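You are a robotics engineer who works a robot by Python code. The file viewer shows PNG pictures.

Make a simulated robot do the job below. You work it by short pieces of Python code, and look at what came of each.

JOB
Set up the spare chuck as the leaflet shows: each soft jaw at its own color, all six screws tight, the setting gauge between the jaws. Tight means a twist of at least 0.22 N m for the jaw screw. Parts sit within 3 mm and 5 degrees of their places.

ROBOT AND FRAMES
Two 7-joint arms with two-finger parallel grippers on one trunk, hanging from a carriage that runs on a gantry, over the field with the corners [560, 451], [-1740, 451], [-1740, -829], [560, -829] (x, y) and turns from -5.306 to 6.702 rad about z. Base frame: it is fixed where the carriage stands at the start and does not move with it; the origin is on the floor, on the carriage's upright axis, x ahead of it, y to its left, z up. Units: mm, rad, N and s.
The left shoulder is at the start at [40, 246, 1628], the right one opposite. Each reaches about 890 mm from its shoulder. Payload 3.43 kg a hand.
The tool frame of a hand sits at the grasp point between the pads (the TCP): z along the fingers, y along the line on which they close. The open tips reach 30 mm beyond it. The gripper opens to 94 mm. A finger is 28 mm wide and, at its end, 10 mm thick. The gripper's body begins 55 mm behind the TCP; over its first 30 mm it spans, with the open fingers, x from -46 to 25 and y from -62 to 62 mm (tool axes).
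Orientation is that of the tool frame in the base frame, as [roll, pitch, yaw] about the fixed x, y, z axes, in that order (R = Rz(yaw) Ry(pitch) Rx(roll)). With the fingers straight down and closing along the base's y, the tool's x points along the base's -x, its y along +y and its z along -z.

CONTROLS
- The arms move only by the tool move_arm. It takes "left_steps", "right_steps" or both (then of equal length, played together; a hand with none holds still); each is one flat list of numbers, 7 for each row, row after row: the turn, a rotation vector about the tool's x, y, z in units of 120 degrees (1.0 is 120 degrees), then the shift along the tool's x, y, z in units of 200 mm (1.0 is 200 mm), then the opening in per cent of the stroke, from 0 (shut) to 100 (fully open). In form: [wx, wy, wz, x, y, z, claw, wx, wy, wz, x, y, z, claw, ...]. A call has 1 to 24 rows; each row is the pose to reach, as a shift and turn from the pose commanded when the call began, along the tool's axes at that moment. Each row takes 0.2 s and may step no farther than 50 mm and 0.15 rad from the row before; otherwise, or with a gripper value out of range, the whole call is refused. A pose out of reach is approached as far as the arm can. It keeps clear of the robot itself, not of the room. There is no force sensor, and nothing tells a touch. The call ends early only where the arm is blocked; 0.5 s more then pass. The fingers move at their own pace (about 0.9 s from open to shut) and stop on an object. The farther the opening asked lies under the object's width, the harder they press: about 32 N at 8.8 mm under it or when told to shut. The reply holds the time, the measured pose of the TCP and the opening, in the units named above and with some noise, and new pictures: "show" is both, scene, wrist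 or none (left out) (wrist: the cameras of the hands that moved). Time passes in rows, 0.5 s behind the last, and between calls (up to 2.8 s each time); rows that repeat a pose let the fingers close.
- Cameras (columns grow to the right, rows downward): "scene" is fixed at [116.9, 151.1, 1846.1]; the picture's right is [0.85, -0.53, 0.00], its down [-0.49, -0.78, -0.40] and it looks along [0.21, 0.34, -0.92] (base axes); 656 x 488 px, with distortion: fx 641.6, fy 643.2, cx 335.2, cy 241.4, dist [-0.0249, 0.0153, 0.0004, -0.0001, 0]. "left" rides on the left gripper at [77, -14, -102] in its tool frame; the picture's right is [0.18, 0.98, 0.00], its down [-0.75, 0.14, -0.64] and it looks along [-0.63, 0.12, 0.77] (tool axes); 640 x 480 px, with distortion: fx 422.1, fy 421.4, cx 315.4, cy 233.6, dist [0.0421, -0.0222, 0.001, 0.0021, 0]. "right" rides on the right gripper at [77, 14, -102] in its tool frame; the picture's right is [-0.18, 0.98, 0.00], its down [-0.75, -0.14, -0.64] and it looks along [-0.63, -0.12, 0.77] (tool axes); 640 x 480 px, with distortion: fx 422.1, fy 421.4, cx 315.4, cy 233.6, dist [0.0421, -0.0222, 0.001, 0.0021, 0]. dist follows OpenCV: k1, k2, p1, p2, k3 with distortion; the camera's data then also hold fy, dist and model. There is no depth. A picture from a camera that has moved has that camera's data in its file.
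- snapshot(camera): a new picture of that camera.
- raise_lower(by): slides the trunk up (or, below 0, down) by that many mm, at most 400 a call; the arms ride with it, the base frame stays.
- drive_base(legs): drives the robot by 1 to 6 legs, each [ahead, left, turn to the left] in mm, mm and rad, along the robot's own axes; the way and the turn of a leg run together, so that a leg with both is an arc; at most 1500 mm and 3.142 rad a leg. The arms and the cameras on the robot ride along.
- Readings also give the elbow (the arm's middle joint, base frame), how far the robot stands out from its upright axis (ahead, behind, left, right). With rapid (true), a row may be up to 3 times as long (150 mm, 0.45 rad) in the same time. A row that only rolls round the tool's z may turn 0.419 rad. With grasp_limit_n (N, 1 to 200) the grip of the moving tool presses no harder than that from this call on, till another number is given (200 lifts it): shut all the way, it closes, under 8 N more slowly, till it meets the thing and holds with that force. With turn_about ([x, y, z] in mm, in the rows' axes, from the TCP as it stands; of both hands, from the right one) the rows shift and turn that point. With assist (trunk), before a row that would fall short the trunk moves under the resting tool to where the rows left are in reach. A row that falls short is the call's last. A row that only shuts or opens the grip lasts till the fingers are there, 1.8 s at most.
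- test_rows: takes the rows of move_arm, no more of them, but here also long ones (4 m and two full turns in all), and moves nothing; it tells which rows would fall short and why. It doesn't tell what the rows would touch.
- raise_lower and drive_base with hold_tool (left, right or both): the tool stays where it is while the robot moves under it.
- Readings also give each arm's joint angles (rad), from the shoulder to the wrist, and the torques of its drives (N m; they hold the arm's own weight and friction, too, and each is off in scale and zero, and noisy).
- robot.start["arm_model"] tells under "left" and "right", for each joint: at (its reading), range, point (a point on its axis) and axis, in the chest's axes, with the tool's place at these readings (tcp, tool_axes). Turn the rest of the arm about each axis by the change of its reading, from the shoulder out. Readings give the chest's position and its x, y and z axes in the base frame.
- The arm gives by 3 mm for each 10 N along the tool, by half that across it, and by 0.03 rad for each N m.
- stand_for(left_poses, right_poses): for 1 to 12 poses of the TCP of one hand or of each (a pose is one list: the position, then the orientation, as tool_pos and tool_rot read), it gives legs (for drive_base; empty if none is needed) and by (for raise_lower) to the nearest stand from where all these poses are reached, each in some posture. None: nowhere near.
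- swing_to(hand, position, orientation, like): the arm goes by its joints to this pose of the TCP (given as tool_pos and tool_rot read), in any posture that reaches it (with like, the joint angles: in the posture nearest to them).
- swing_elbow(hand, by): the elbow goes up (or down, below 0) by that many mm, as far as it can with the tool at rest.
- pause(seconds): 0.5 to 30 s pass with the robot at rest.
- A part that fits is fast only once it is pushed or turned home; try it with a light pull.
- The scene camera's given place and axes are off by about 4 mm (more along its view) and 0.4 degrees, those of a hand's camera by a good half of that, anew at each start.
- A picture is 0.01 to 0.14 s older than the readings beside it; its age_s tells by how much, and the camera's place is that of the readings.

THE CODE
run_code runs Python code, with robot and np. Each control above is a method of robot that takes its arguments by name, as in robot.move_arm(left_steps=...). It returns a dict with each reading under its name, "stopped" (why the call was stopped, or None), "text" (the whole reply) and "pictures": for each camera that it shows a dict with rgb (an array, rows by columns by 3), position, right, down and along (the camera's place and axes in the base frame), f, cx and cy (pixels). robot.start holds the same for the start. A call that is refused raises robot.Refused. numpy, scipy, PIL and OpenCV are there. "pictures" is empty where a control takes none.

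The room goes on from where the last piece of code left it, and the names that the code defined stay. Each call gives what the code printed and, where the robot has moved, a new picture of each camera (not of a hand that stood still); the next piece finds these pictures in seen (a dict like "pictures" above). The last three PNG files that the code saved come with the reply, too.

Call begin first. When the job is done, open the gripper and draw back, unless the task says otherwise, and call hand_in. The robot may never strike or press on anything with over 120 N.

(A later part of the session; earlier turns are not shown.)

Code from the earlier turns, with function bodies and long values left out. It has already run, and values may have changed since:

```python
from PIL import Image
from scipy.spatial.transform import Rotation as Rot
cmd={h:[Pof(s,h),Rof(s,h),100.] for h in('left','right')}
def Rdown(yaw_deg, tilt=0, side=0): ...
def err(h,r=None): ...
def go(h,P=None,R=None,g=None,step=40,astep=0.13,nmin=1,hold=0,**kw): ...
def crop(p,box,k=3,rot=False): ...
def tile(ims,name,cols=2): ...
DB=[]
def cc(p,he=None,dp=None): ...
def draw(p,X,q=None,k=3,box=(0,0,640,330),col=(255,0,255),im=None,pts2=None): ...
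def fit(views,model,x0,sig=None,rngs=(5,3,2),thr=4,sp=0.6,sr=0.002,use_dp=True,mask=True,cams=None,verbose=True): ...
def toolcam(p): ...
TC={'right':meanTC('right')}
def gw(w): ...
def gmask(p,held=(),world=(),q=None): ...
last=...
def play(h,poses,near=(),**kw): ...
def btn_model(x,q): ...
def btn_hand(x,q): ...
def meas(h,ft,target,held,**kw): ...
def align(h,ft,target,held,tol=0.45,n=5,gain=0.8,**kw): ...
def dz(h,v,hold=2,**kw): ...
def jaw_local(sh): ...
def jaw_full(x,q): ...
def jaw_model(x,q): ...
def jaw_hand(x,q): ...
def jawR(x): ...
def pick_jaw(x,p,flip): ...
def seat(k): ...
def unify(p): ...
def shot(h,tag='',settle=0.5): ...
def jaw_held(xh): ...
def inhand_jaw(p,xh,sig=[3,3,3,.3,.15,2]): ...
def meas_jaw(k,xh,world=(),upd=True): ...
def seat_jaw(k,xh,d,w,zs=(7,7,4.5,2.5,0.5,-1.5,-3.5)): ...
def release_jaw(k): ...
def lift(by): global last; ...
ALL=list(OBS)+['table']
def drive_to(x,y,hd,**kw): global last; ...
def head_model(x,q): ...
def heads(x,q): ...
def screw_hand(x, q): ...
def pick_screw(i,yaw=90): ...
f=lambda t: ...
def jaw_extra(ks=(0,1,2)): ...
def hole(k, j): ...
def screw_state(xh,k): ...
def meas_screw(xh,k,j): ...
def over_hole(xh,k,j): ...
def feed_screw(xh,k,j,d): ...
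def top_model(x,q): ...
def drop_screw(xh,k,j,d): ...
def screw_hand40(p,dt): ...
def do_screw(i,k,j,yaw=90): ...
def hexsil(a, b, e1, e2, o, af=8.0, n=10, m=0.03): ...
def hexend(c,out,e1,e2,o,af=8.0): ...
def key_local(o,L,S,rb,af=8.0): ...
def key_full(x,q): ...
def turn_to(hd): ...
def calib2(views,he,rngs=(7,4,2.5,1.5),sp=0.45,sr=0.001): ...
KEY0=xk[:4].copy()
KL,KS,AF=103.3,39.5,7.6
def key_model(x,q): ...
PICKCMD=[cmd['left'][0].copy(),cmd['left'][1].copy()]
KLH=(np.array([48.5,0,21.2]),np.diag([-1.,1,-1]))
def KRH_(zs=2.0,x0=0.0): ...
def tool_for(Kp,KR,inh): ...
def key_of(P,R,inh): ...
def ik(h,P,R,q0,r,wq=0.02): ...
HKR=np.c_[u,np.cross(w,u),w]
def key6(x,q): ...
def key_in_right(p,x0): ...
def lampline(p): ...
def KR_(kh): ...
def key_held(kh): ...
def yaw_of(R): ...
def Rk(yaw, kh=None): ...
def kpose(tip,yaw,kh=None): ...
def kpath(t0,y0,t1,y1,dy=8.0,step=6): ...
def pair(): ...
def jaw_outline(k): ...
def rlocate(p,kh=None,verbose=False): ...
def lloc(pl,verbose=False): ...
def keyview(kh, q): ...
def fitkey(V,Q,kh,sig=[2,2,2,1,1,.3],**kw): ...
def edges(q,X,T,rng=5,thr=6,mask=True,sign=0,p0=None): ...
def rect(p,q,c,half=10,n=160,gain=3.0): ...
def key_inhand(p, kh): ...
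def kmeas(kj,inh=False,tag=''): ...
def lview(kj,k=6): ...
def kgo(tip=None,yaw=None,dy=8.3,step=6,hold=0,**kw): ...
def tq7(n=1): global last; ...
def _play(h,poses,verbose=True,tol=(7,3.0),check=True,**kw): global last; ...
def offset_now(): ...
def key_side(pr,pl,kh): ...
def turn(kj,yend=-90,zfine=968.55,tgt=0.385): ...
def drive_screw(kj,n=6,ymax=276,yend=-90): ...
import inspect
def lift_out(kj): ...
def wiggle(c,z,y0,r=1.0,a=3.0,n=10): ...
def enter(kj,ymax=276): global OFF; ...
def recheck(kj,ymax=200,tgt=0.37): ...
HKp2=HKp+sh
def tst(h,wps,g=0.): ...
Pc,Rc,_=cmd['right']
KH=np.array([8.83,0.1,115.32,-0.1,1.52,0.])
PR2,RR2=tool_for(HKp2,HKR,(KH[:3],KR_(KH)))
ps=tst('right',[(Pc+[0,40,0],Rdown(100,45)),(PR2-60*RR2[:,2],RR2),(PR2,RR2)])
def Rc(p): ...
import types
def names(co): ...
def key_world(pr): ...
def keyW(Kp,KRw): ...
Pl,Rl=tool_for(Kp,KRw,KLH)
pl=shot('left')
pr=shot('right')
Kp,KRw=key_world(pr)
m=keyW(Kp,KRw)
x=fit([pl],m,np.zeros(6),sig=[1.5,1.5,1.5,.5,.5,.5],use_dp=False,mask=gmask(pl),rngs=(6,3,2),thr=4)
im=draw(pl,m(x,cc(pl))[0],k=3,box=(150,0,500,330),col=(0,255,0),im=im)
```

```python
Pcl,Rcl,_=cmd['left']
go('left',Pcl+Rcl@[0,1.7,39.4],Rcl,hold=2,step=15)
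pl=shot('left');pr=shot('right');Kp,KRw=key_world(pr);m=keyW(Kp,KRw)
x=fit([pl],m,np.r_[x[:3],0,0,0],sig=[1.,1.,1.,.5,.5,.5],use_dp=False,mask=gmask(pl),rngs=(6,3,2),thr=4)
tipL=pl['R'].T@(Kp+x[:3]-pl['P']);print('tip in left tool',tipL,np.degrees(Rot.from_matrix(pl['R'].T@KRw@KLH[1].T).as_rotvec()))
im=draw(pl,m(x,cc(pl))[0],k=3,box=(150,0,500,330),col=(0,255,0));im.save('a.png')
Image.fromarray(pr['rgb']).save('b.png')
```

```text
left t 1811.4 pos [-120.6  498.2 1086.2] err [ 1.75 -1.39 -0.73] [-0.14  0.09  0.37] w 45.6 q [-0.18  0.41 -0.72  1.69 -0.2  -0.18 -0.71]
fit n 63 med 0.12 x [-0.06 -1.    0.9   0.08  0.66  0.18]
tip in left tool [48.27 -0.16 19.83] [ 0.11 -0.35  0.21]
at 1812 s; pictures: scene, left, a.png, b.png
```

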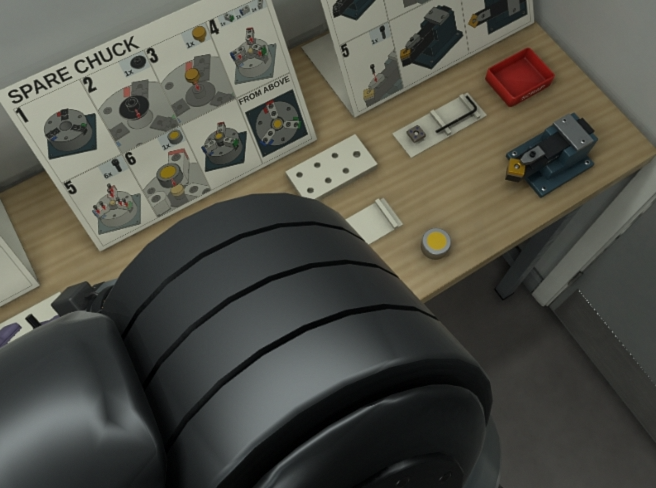

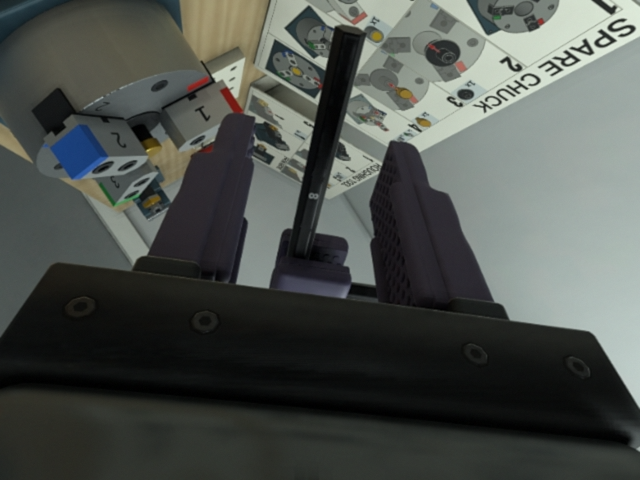

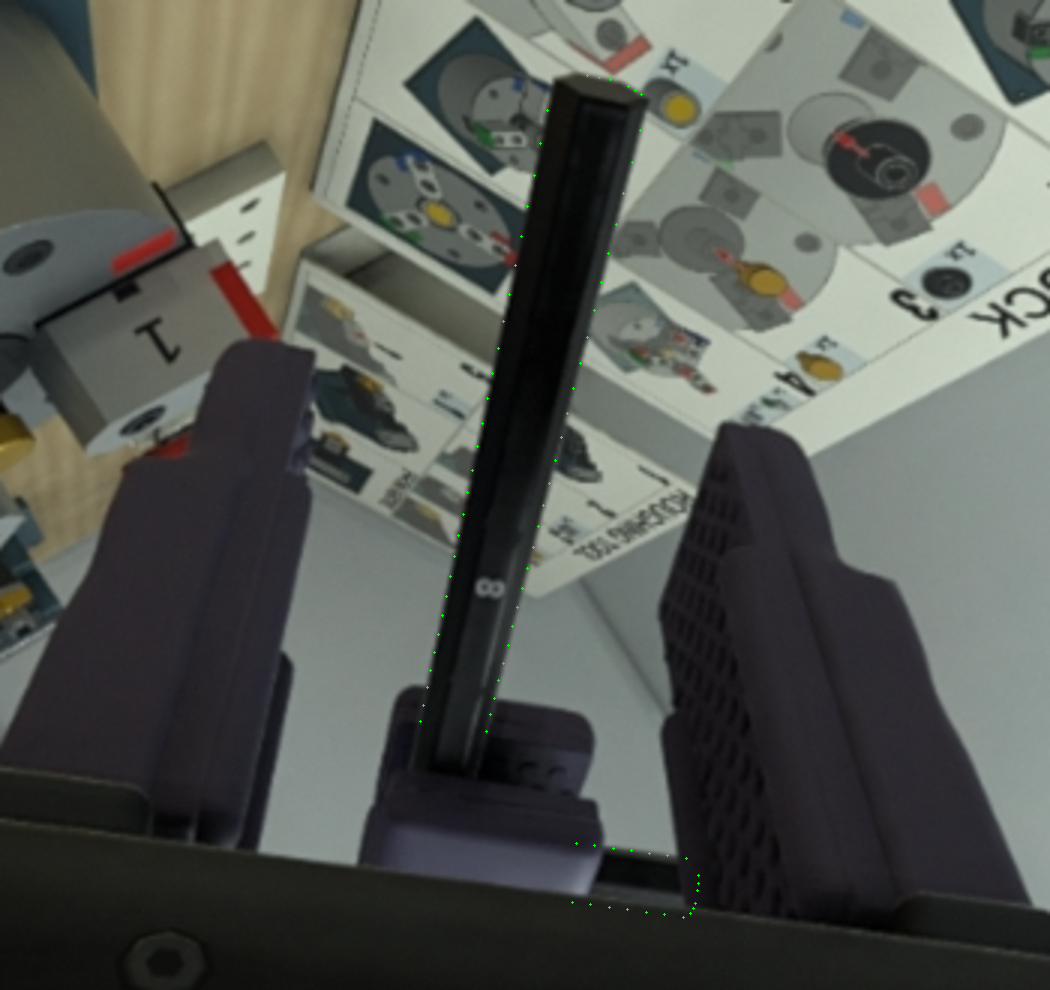

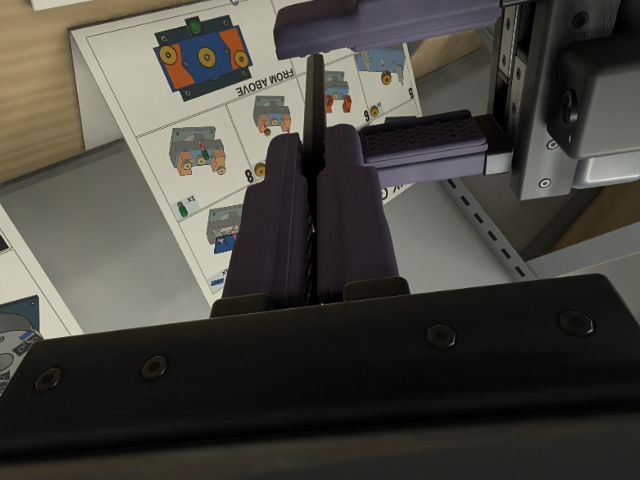

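```python
Pcl,Rcl,_=cmd['left']
go('left',Pcl+Rcl@[0,0,-1.0],Rcl,hold=1)
go('left',g=gw(18),hold=2)
go('left',g=0,hold=6,grasp_limit_n=20)
print(last['left_gripper_width'],last['right_gripper_width'],err('left'),err('right'))
```

```text
left t 1812.9 pos [-121.2  496.9 1086.2] err [ 1.85 -2.16 -1.2 ] [-0.14  0.09  0.37] w 45.6 q [-0.18  0.41 -0.72  1.7  -0.2  -0.18 -0.71]
left t 1814.3 pos [-122.4  496.3 1085. ] err [ 0.65 -2.76 -2.4 ] [ 0.28 -0.29  0.49] w 17.3 q [-0.18  0.41 -0.72  1.69 -0.19 -0.17 -0.72]
left t 1816.7 pos [-122.2  496.2 1085.3] err [ 0.85 -2.86 -2.1 ] [0.03 0.12 0.42] w 8.1 q [-0.18  0.41 -0.72  1.7  -0.2  -0.18 -0.72]
8.1 7.3 (array([ 0.85, -2.86, -2.1 ]), array([0.03, 0.12, 0.42])) (array([1.42, 1.87, 0.97]), array([-0.21, -0.06, -0.08]))
at 1817 s; pictures: scene, left
```

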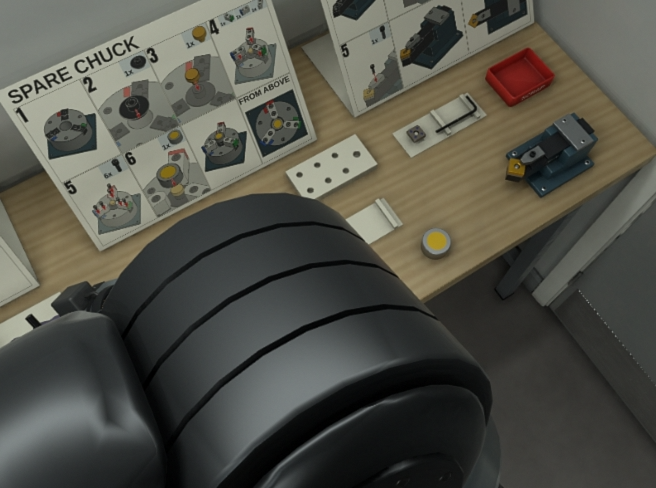

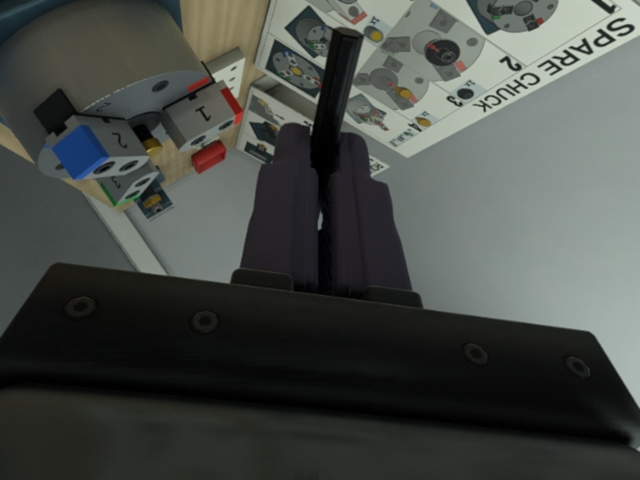

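```python
go('right',g=gw(30),hold=3)
print(last['left_gripper_width'])
Pcr,Rcr,_=cmd['right']
go('right',Pcr-45*Rcr[:,2],Rcr,hold=2,step=15)
pl=shot('left');pr=shot('right')
Kp,KRw=key_of(pl['P'],pl['R'],KLH);m=keyW(Kp,KRw)
def m2(x,q):
    R=Rot.from_rotvec(np.radians(x[3:6])).as_matrix()@KRw;c=Kp+KRw@[48,0,0]+x[:3]-R@[48,0,0]
    X,T=key_local(R.T@(q['position']-c),KL,KS,12,AF);sel=(X[:,0]<30)|(X[:,0]>68)
    return X@R.T+c+np.where(sel,0,1e5)[:,None]*q['right'],T@R.T
x=fit([pl,pr],m2,np.zeros(6),sig=[1.5,1.5,1.5,2,2,2],use_dp=True,sp=1.0,rngs=(6,3,2),thr=4)
tile([draw(pl,m2(x,fit.cams[0])[0],q=fit.cams[0],k=3,box=(200,0,450,300),col=(0,255,0)),draw(pr,m2(x,fit.cams[1])[0],q=fit.cams[1],k=3,box=(200,0,450,300),col=(0,255,0))],'a.png',2)
print(pl['R'].T@x[:3],pl['R'].T@x[3:],fit.dp)
```

```text
right t 1818.1 pos [ -60.5  488.3 1118. ] err [1.42 1.87 0.97] [-0.21 -0.06 -0.08] w 30.3 q [-0.39  0.17 -0.1   1.85 -0.86 -0.43  0.59]
8.1
right t 1819.2 pos [ -30.3  467.8 1142.9] err [-0.32  0.34  0.47] [-0.21 -0.06 -0.08] w 30.3 q [-0.47  0.24 -0.03  1.98 -0.93 -0.4   0.68]
fit n 62 med 0.19 x [ 1.37 -1.71  1.35 -0.06 -0.26 -0.29]
[-2.44 -0.55 -0.61] [ 0.11 -0.38 -0.05] [[-0.   -0.    0.    1.14 -0.57  0.4 ]
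 [ 0.    0.   -0.   -1.75  1.33 -1.  ]]
at 1820 s; pictures: scene, right, a.png
```

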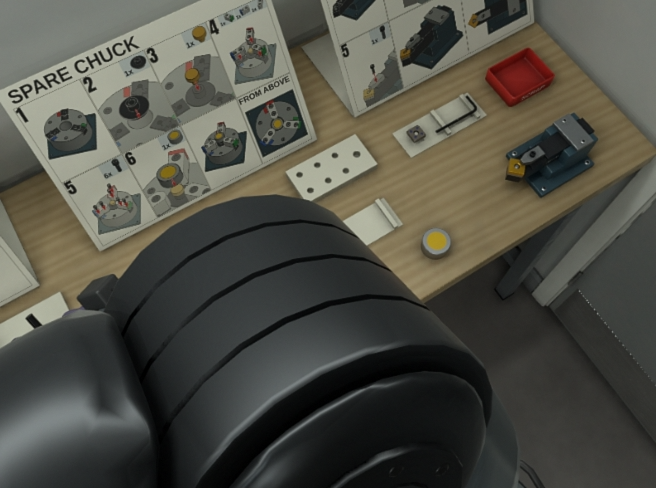

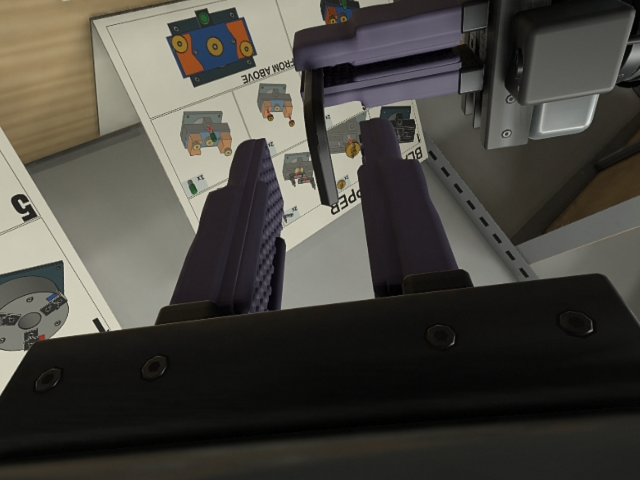

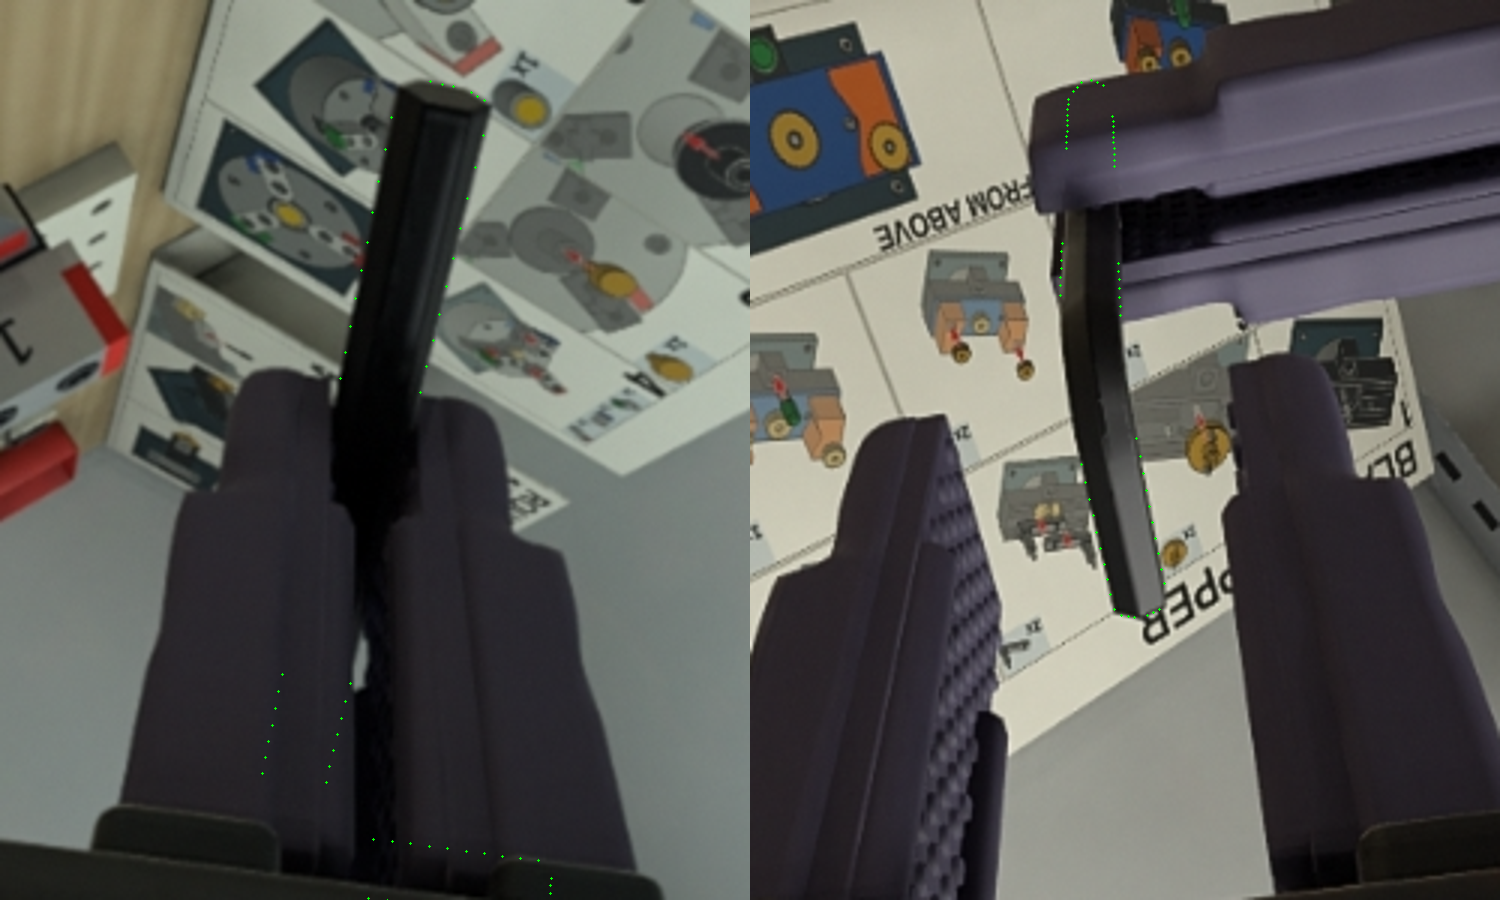

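```python
Pcr,Rcr,_=cmd['right']
go('right',Pcr-50*Rcr[:,2],Rcr,step=25)
ps=tst('right',[((190,460,1160),Rdown(90,25))],g=100.)
play('right',ps)
ps=tst('left',[((-235,460,1165),Rdown(75,20))],g=0.)
print([ (P+R@KLH[0]).round() for P,R,g in ps])
play('left',ps)
print(last['left_elbow'],last['right_elbow'],last['left_gripper_width'])
```

```text
right t 1821.1 pos [   5.4  446.5 1169.1] err [-0.11  0.12 -1.54] [-0.32 -0.12 -0.06] w 30.3 q [-0.55  0.31  0.06  2.1  -0.99 -0.34  0.78]
7 every row is in reach
right t 1823.0 pos [ 192.5  459.6 1161.3] err [ 2.44 -0.39  1.4 ] [ 0.14 -0.19 -0.09] w 94.1 q [-0.59  0.38  0.23  2.24 -0.86 -1.05  1.01]
12 every row is in reach
[array([-154.,  522., 1053.]), array([-166.,  513., 1058.]), array([-177.,  503., 1063.]), array([-187.,  494., 1068.]), array([-196.,  484., 1074.]), array([-205.,  475., 1080.]), array([-213.,  465., 1087.]), array([-221.,  456., 1095.]), array([-227.,  447., 1102.]), array([-234.,  438., 1111.]), array([-240.,  430., 1119.]), array([-245.,  423., 1128.])]
left t 1826.0 pos [-233.5  456.5 1162.3] err [ 1.47 -3.36 -2.72] [ 0.19 -0.07  0.27] w 8.1 q [-0.18  0.37 -0.89  2.17  1.06 -1.42 -0.39]
[-467.7, 144.9, 1303.9] [256.3, 47.0, 1350.4] 8.1
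at 1826 s; pictures: scene, right, left
```

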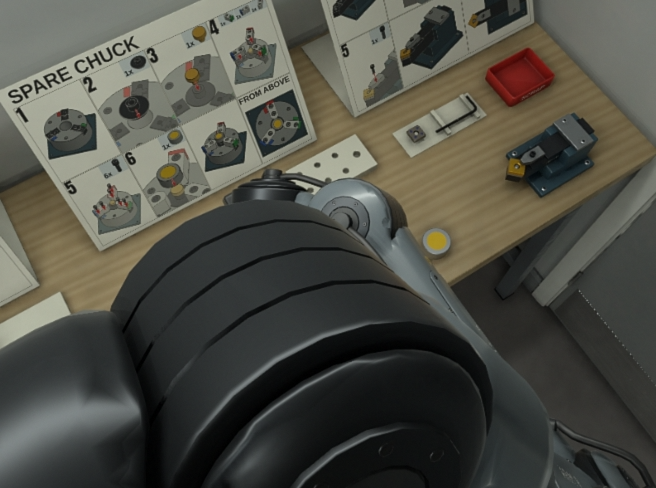

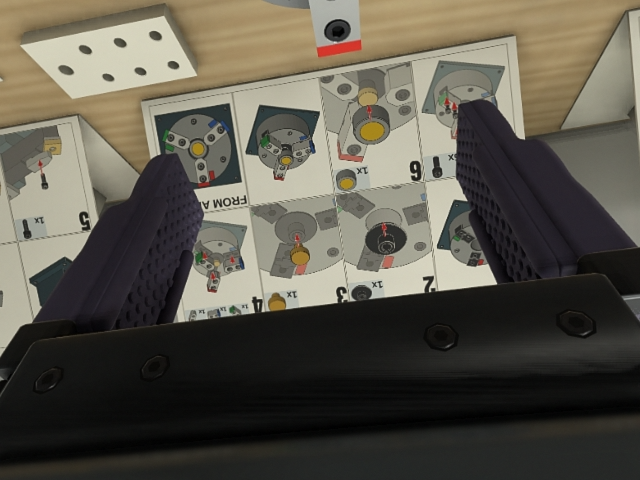

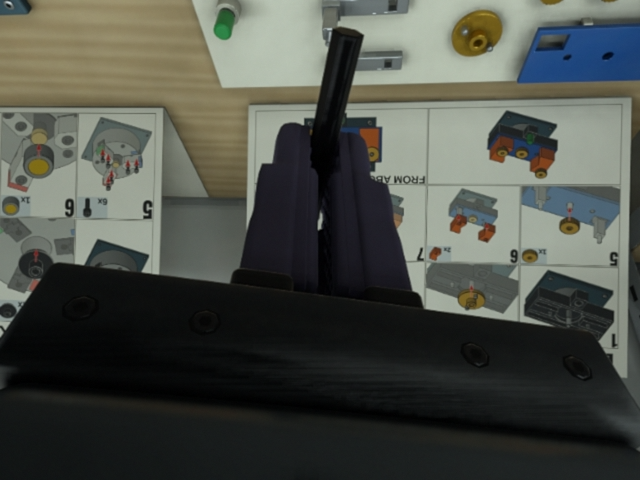

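```python
lift(-100)
drive_to(-43,186,15)
print(last['left_elbow'],last['right_elbow'])
```

```text
None [-124.4, 149.9, 1527.7]
None [-41.8, 185.4, 1527.5] [0.9673, 0.2537, 0.0]
left t 1833.5 pos [ 230.4  366.6 1064. ] err [0. 0. 0.] [0. 0. 0.] w 8.1 q [-0.17  0.36 -0.9   2.16  1.1  -1.42 -0.43]
right t 1833.5 pos [ 335.6  -44.4 1060.5] err [0. 0. 0.] [0. 0. 0.] w 94.1 q [-0.59  0.38  0.23  2.24 -0.86 -1.05  1.  ]
[-122.8, 518.6, 1202.2] [-51.5, -207.5, 1249.4]
at 1834 s; pictures: scene, right, left
```

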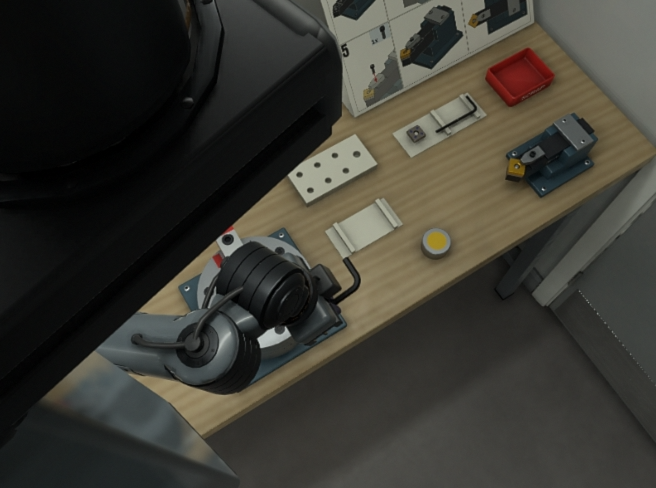

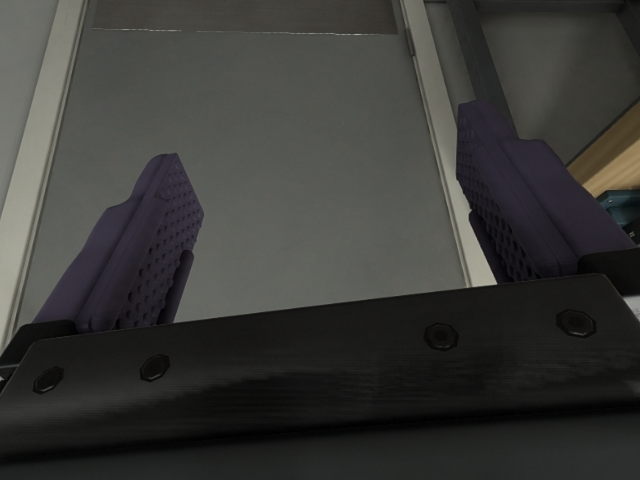

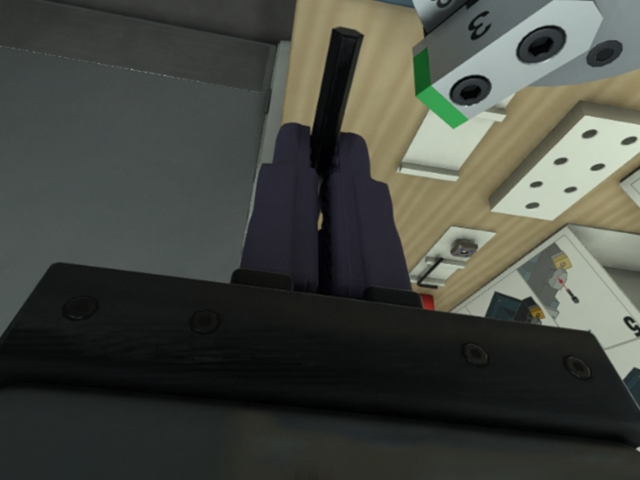

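```python
Pk,Rk0=PICKCMD
go('left',[Pk[0]-1,Pk[1],1050],Rk0)
go('left',[Pk[0]-1,Pk[1],930],Rk0,hold=2,step=30)
pl=shot('left');sc=robot.snapshot(camera='scene')['pictures']['scene']
Kp0=KEY0[:3];KR0=Rot.from_euler('z',KEY0[3],degrees=True).as_matrix()
X,T=keyW(Kp0,KR0)(np.zeros(6),cc(pl))
draw(pl,X,k=3,box=(150,0,500,300),col=(255,0,0)).save('a.png')
print([(i,d.get('tag'),d['P'].round(1)) for i,d in enumerate(DB) if d['h']=='left' and abs(d['P'][0]-383)<30] if isinstance(DB,list) else type(DB))
```

```text
left t 1835.1 pos [ 382.1  493.  1047.5] err [-0.4  -1.59 -2.54] [-0.19  0.24 -0.02] w 8.1 q [ 0.26  0.07 -0.38  1.51  0.79 -1.8  -0.69]
left t 1837.3 pos [382.5 497.3 930.1] err [-0.02  2.74  0.06] [ 0.27  0.06 -0.13] w 8.1 q [ 0.25 -0.15 -0.08  1.15  0.69 -1.37 -0.82]
[(193, '', array([383.8, 495.4, 914.5])), (194, '', array([384.7, 495.9, 886. ])), (195, '', array([384.7, 495.9, 886. ])), (196, '', array([383.7, 495.2, 915.4])), (546, '', array([382.2, 498. , 929.1]))]
at 1838 s; pictures: scene, left, a.png
```

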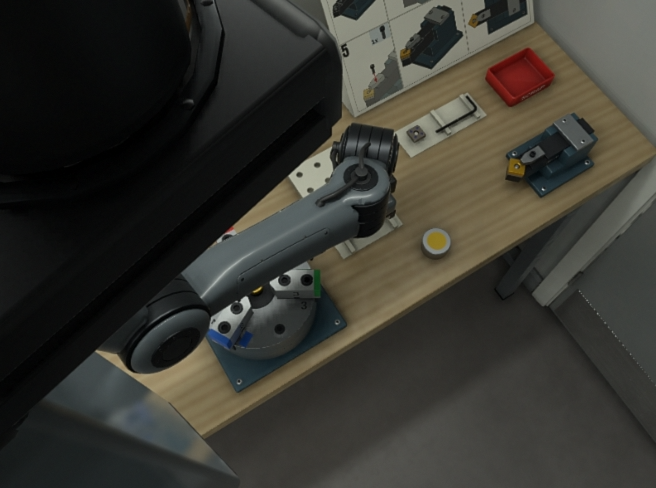

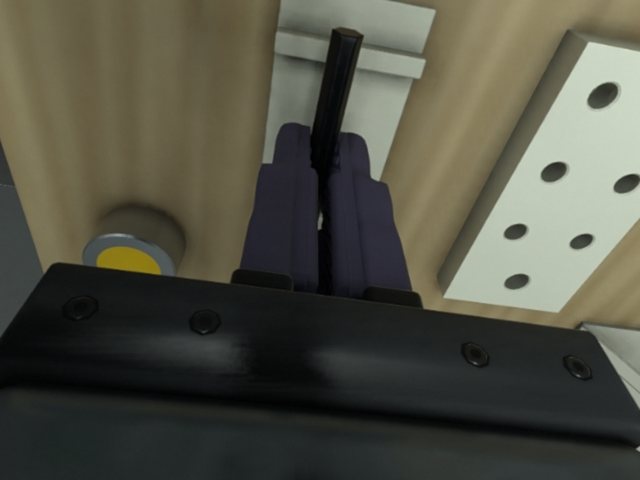

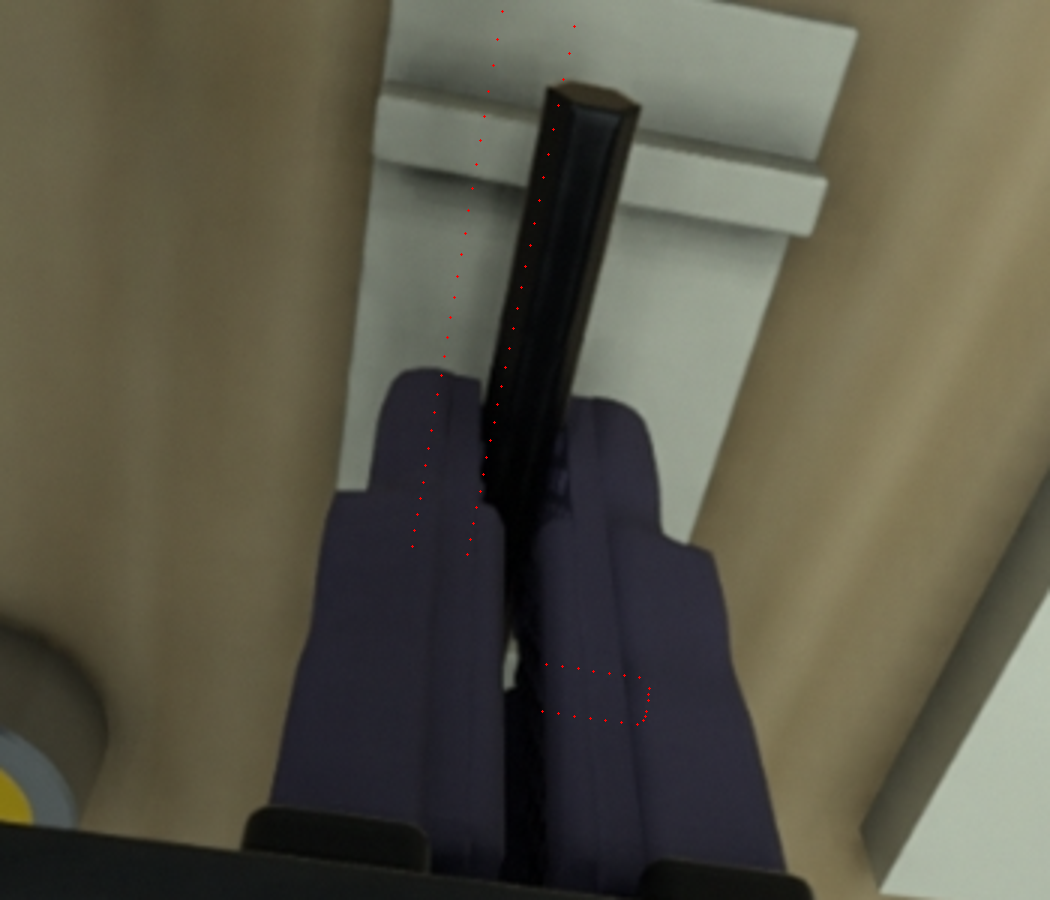

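```python
def settle_to(h,Pt,R,n=2):
    for i in range(n):
        Pm_=np.mean([shot(h,settle=0)['P'] for _ in range(1)],0);d=np.array(Pt)-Pm_
        if np.linalg.norm(d)<0.7: break
        go(h,cmd[h][0]+d,R,hold=2,step=15)
settle_to('left',[382.9,495.2,915.4],Rk0)
pl=shot('left');print(pl['P'],DB[196]['P'])
b=(220,0,460,200)
tile([crop(DB[193],b,2,False),crop(DB[196],b,2,False),crop(pl,b,2,False)],'a.png',3)
A=DB[196]['rgb'].astype(float);B=pl['rgb'].astype(float)
Image.fromarray(np.dstack([A.mean(2),B.mean(2),B.mean(2)]).astype(np.uint8)).crop((100,0,640,300)).resize((1620,900),Image.BICUBIC).save('b.png')
```

```text
left t 1838.5 pos [380.8 492.8 916.1] err [-2.5   1.04 -0.14] [ 0.16  0.18 -0.02] w 8.1 q [ 0.26 -0.17 -0.05  1.1   0.66 -1.32 -0.81]
left t 1839.2 pos [384.6 497.1 915.7] err [-0.72  2.95 -0.34] [ 0.16  0.06 -0.02] w 8.1 q [ 0.26 -0.17 -0.04  1.09  0.65 -1.32 -0.81]
[384.21 496.59 915.54] [383.7  495.24 915.41]
at 1840 s; pictures: scene, left, a.png, b.png
```

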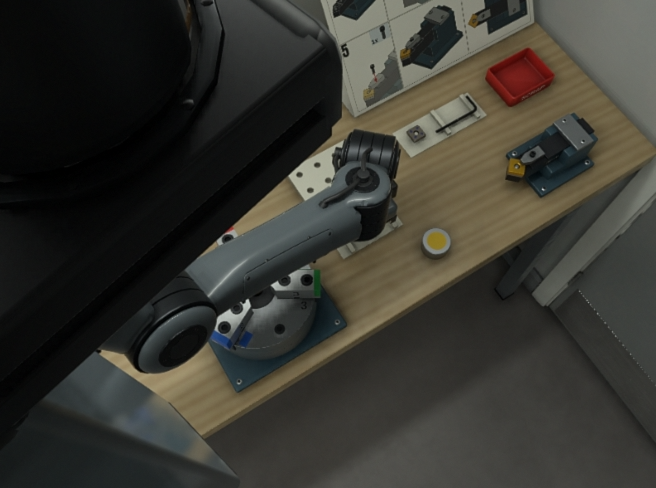

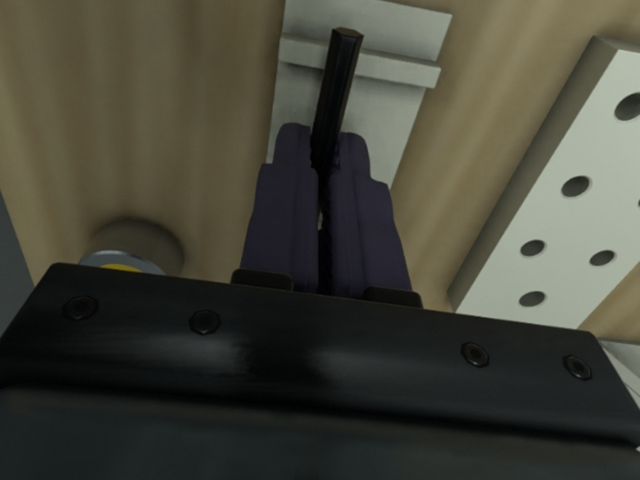

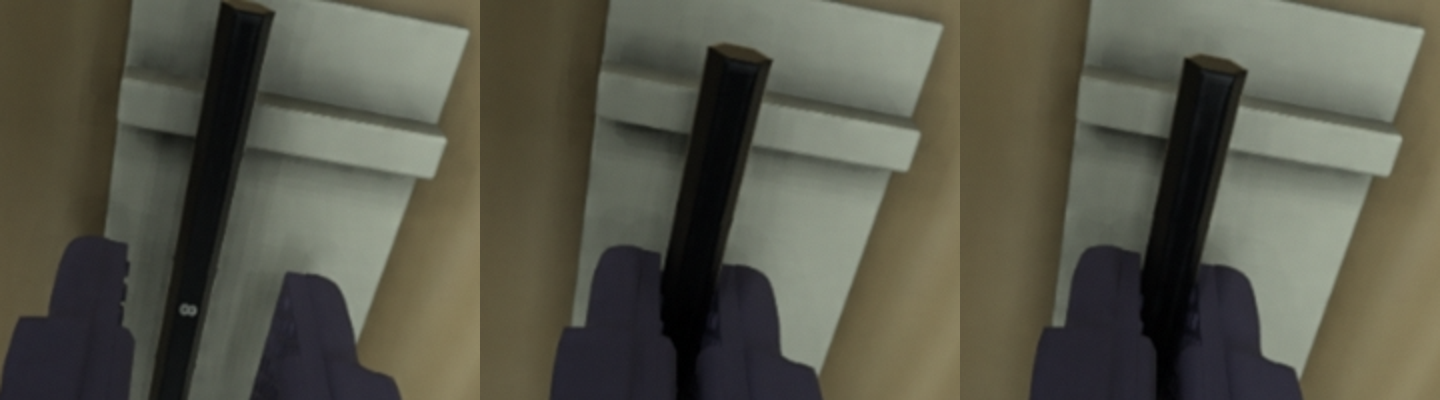

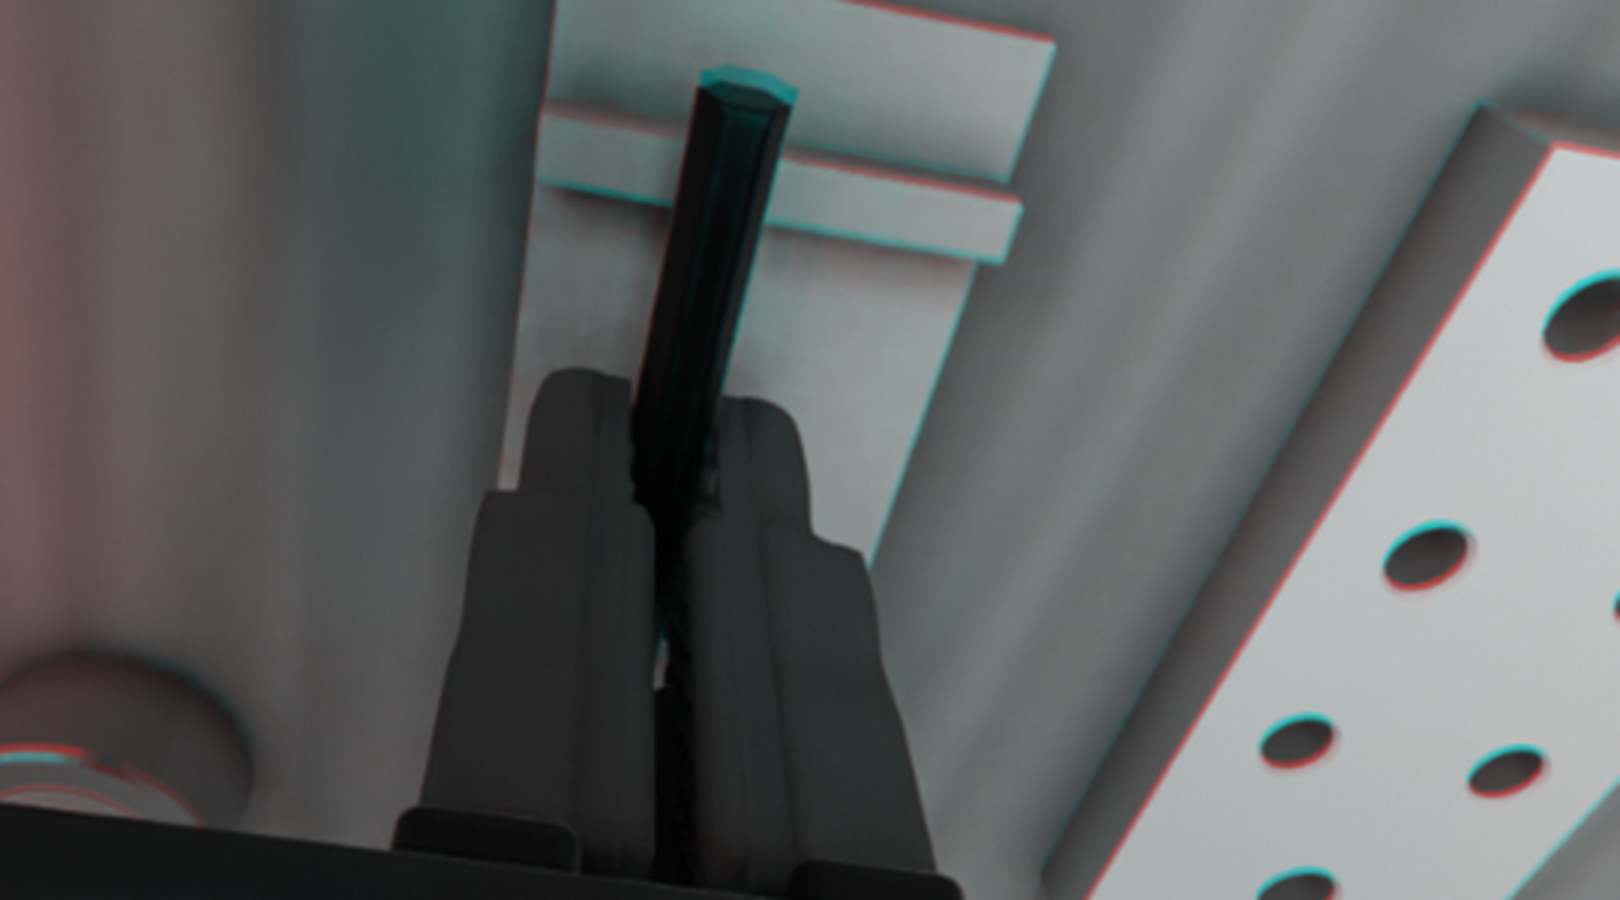

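```python
Pcl=cmd['left'][0].copy()
go('left',Pcl+[-0.7,0,-24],Rk0,hold=2,step=12,near=ALL)
for z in (3,2,1.5):
    go('left',cmd['left'][0]-[0,0,z],Rk0,hold=2,near=ALL);print(last['left_joint torques'])
pl=shot('left');print(pl['P'],DB[195]['P'])
A=DB[195]['rgb'].astype(float);B=pl['rgb'].astype(float)
Image.fromarray(np.dstack([A.mean(2),B.mean(2),B.mean(2)]).astype(np.uint8)).crop((100,0,640,300)).resize((1620,900),Image.BICUBIC).save('b.png')
```

```text
left t 1840.8 pos [383.4 495.2 893.2] err [-1.12  1.05  1.16] [ 0.16  0.18 -0.08] w 8.1 q [ 0.29 -0.18  0.01  1.    0.59 -1.24 -0.79]
left t 1841.5 pos [384.4 496.6 889.8] err [-0.12  2.45  0.76] [ 0.16  0.12 -0.02] w 8.1 q [ 0.29 -0.19  0.02  0.98  0.58 -1.22 -0.78]
[15.94, -2.91, -1.69, 8.0, 0.31, -0.12, -0.09]
left t 1842.2 pos [385.4 495.7 887.7] err [0.88 1.55 0.66] [ 0.27  0.01 -0.02] w 8.1 q [ 0.29 -0.19  0.03  0.98  0.58 -1.22 -0.78]
[15.14, -3.43, -1.57, 7.3, 0.22, -0.03, -0.1]
left t 1842.9 pos [385.6 495.7 887.7] err [1.08 1.55 2.06] [ 0.27  0.01 -0.02] w 8.1 q [ 0.29 -0.19  0.03  0.97  0.57 -1.22 -0.78]
[14.46, -2.99, -1.24, 6.27, 0.12, 0.18, -0.07]
[385.1  496.49 887.84] [384.65 495.93 886.02]
at 1843 s; pictures: scene, left, b.png
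```

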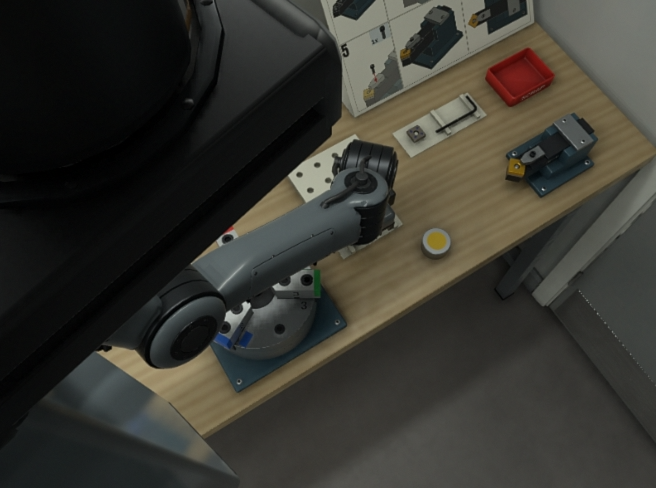

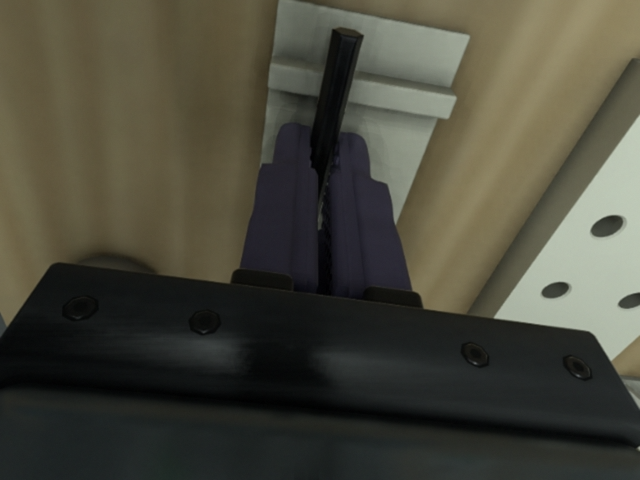

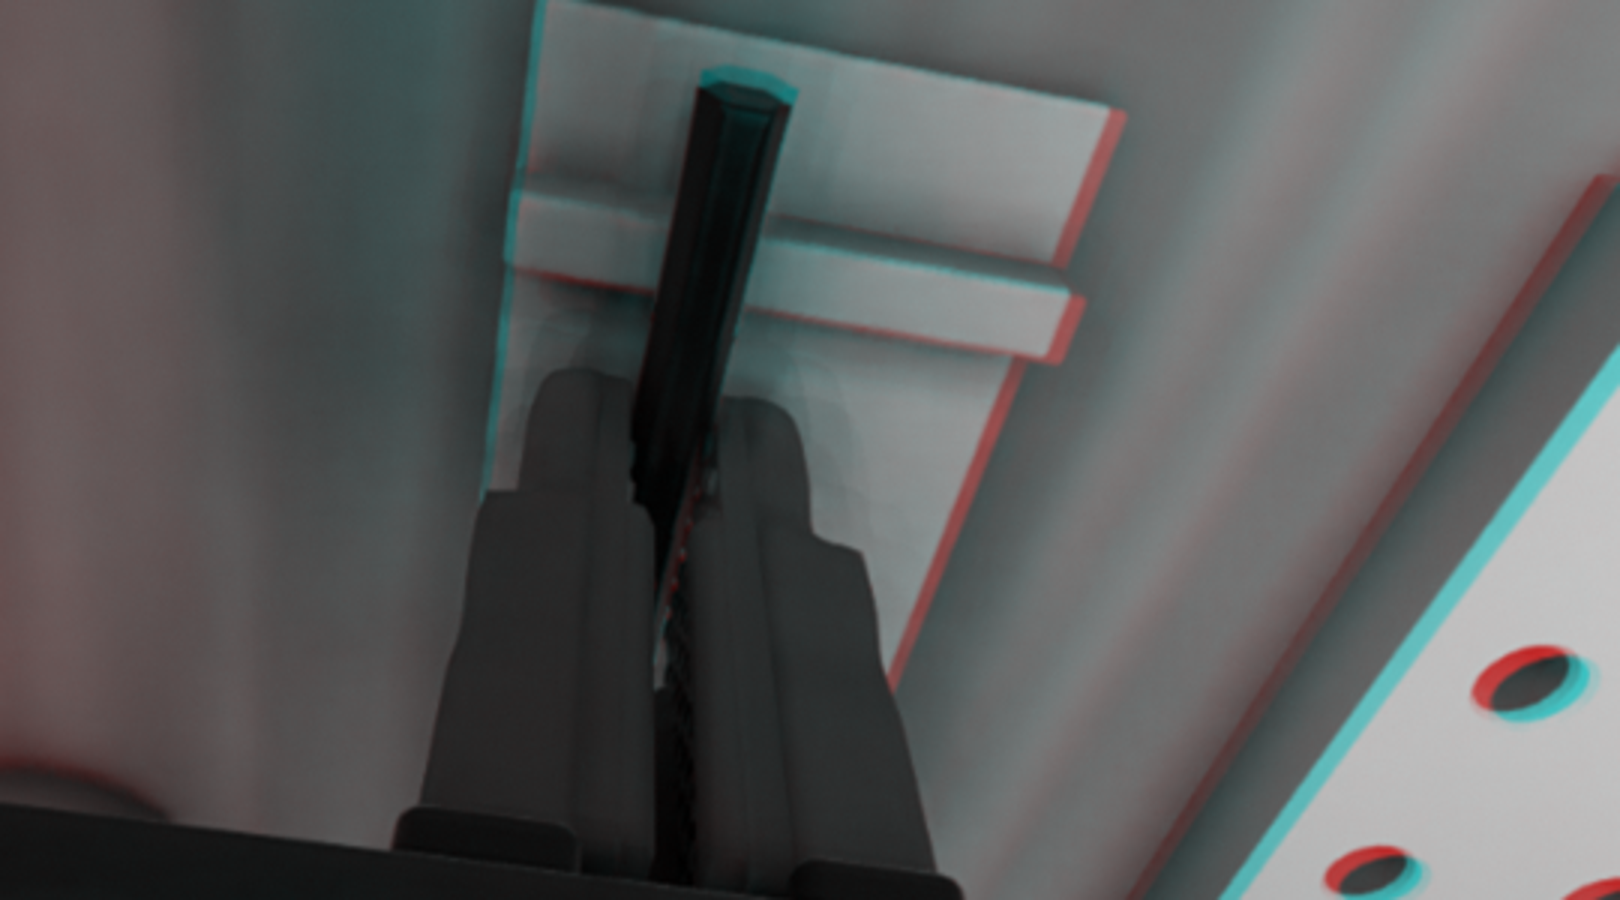

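```python
go('left',cmd['left'][0]+[0,0,1.0],Rk0,hold=1,near=ALL)
go('left',g=gw(30),hold=3,near=ALL,grasp_limit_n=200)
go('left',cmd['left'][0]+[0,0,30],Rk0,hold=1,step=10,near=ALL)
go('left',cmd['left'][0]+[0,0,50],Rk0,g=gw(70),hold=2)
pl=shot('left')
x=fit([pl],key_model,KEY0,sig=[5,5,1,5],use_dp=False,mask=gmask(pl),rngs=(10,5,2),thr=4);print(KEY0)
draw(pl,key_model(x,cc(pl))[0],k=3,box=(150,0,500,300),col=(255,0,0)).save('a.png')
```

```text
left t 1843.9 pos [385.7 495.8 887.7] err [1.18 1.65 1.06] [ 0.27  0.01 -0.02] w 8.1 q [ 0.29 -0.19  0.03  0.97  0.57 -1.22 -0.78]
left t 1845.5 pos [383.5 496.3 886.4] err [-1.02  2.15 -0.24] [ 0.27  0.01 -0.02] w 29.9 q [ 0.29 -0.19  0.03  0.97  0.57 -1.21 -0.78]
left t 1846.6 pos [381.8 495.6 917.2] err [-2.72  1.45  0.56] [ 0.27  0.01 -0.02] w 29.9 q [ 0.26 -0.16 -0.05  1.1   0.65 -1.32 -0.81]
left t 1847.7 pos [385.7 496.4 967.5] err [1.19 2.24 0.86] [0.22 0.12 0.04] w 70.1 q [ 0.24 -0.09 -0.19  1.27  0.75 -1.51 -0.81]
fit n 79 med 0.07 x [337.96 496.81 865.42  -0.53]
[335.53 494.69 865.84  -0.3 ]
at 1848 s; pictures: scene, left, a.png
```

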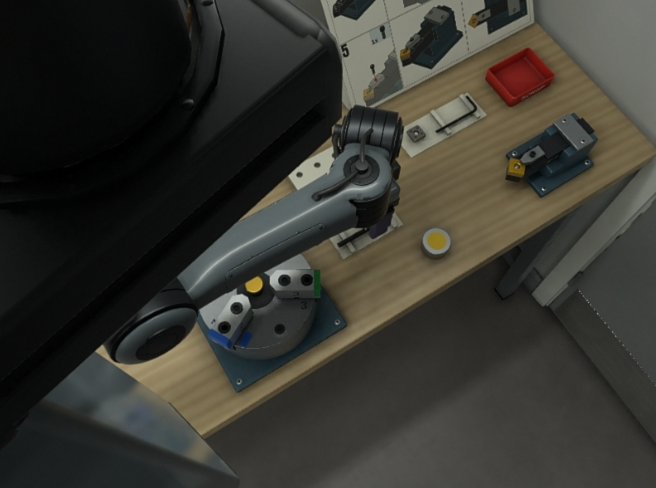

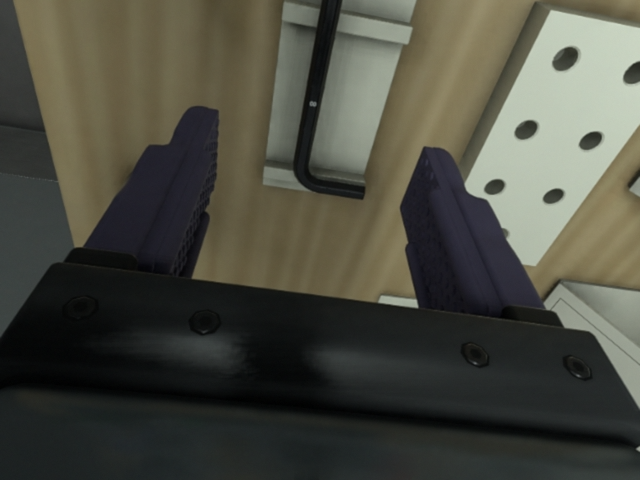

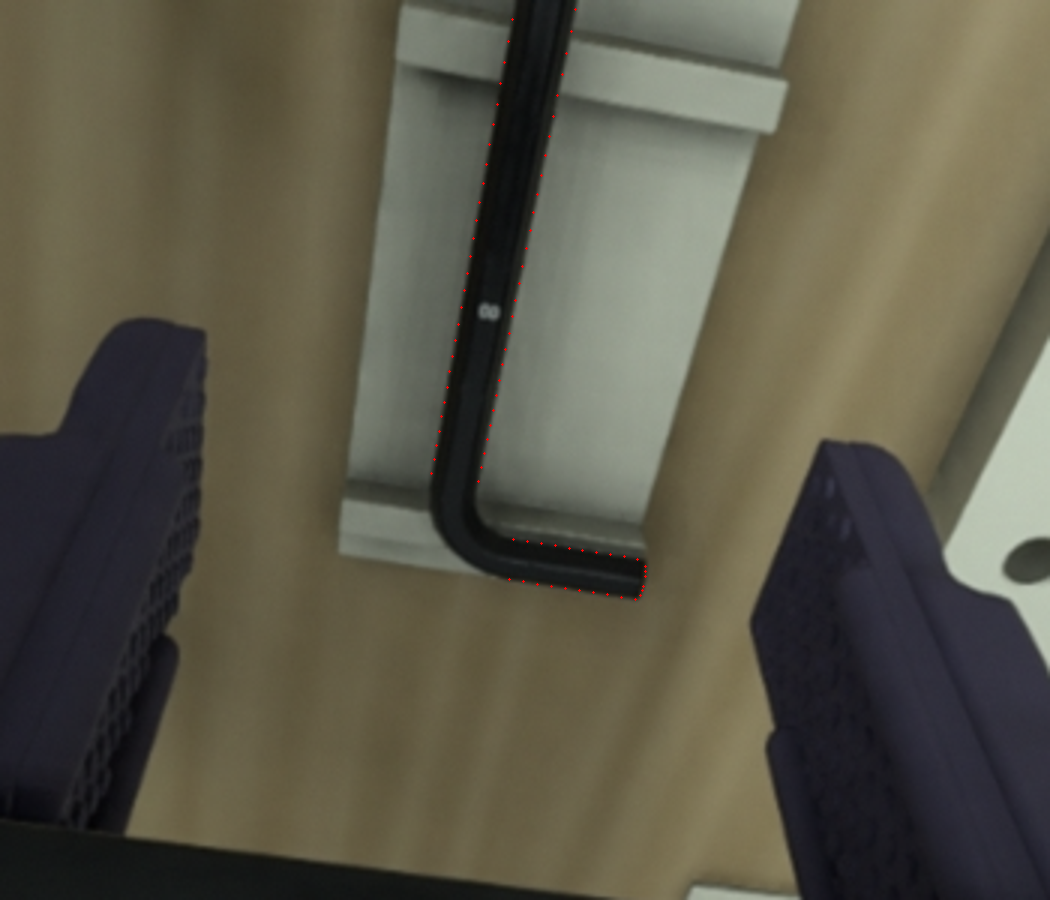

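```python
go('left',[383,495,1060],Rdown(0,15),g=100)
go('left',[232,368,1066],Rdown(0,20))
sc=robot.snapshot(camera='scene')['pictures']['scene'];Image.fromarray(sc['rgb']).save('a.png')
drive_to(-10,170,90)
lift(60)
print(last['left_elbow'],last['right_elbow'])
```

```text
left t 1849.3 pos [ 381.7  497.  1059.9] err [-1.2   2.01 -0.14] [0.13 0.34 0.05] w 93.9 q [ 0.09 -0.04 -0.22  1.72  0.79 -1.55 -0.83]
left t 1850.7 pos [ 229.3  368.9 1066.2] err [-2.77  0.94  0.09] [ 0.13 -0.01  0.13] w 93.9 q [-0.13  0.39 -0.94  2.17  1.17 -1.44 -0.43]
None [-10.6, 169.5, 1525.2] [-0.0083, 1.0, 0.0]
left t 1855.8 pos [-123.2  479.2 1066.9] err [0. 0. 0.] [0. 0. 0.] w 93.9 q [-0.13  0.38 -0.93  2.17  1.16 -1.45 -0.43]
right t 1855.8 pos [ 304.1  480.3 1060.5] err [0. 0. 0.] [0. 0. 0.] w 94.1 q [-0.59  0.38  0.23  2.24 -0.87 -1.05  1.  ]
None [-11.0, 170.9, 1587.3]
[-361.2, 184.0, 1263.4] [367.1, 65.7, 1310.6]
at 1858 s; pictures: scene, right, left, a.png
```

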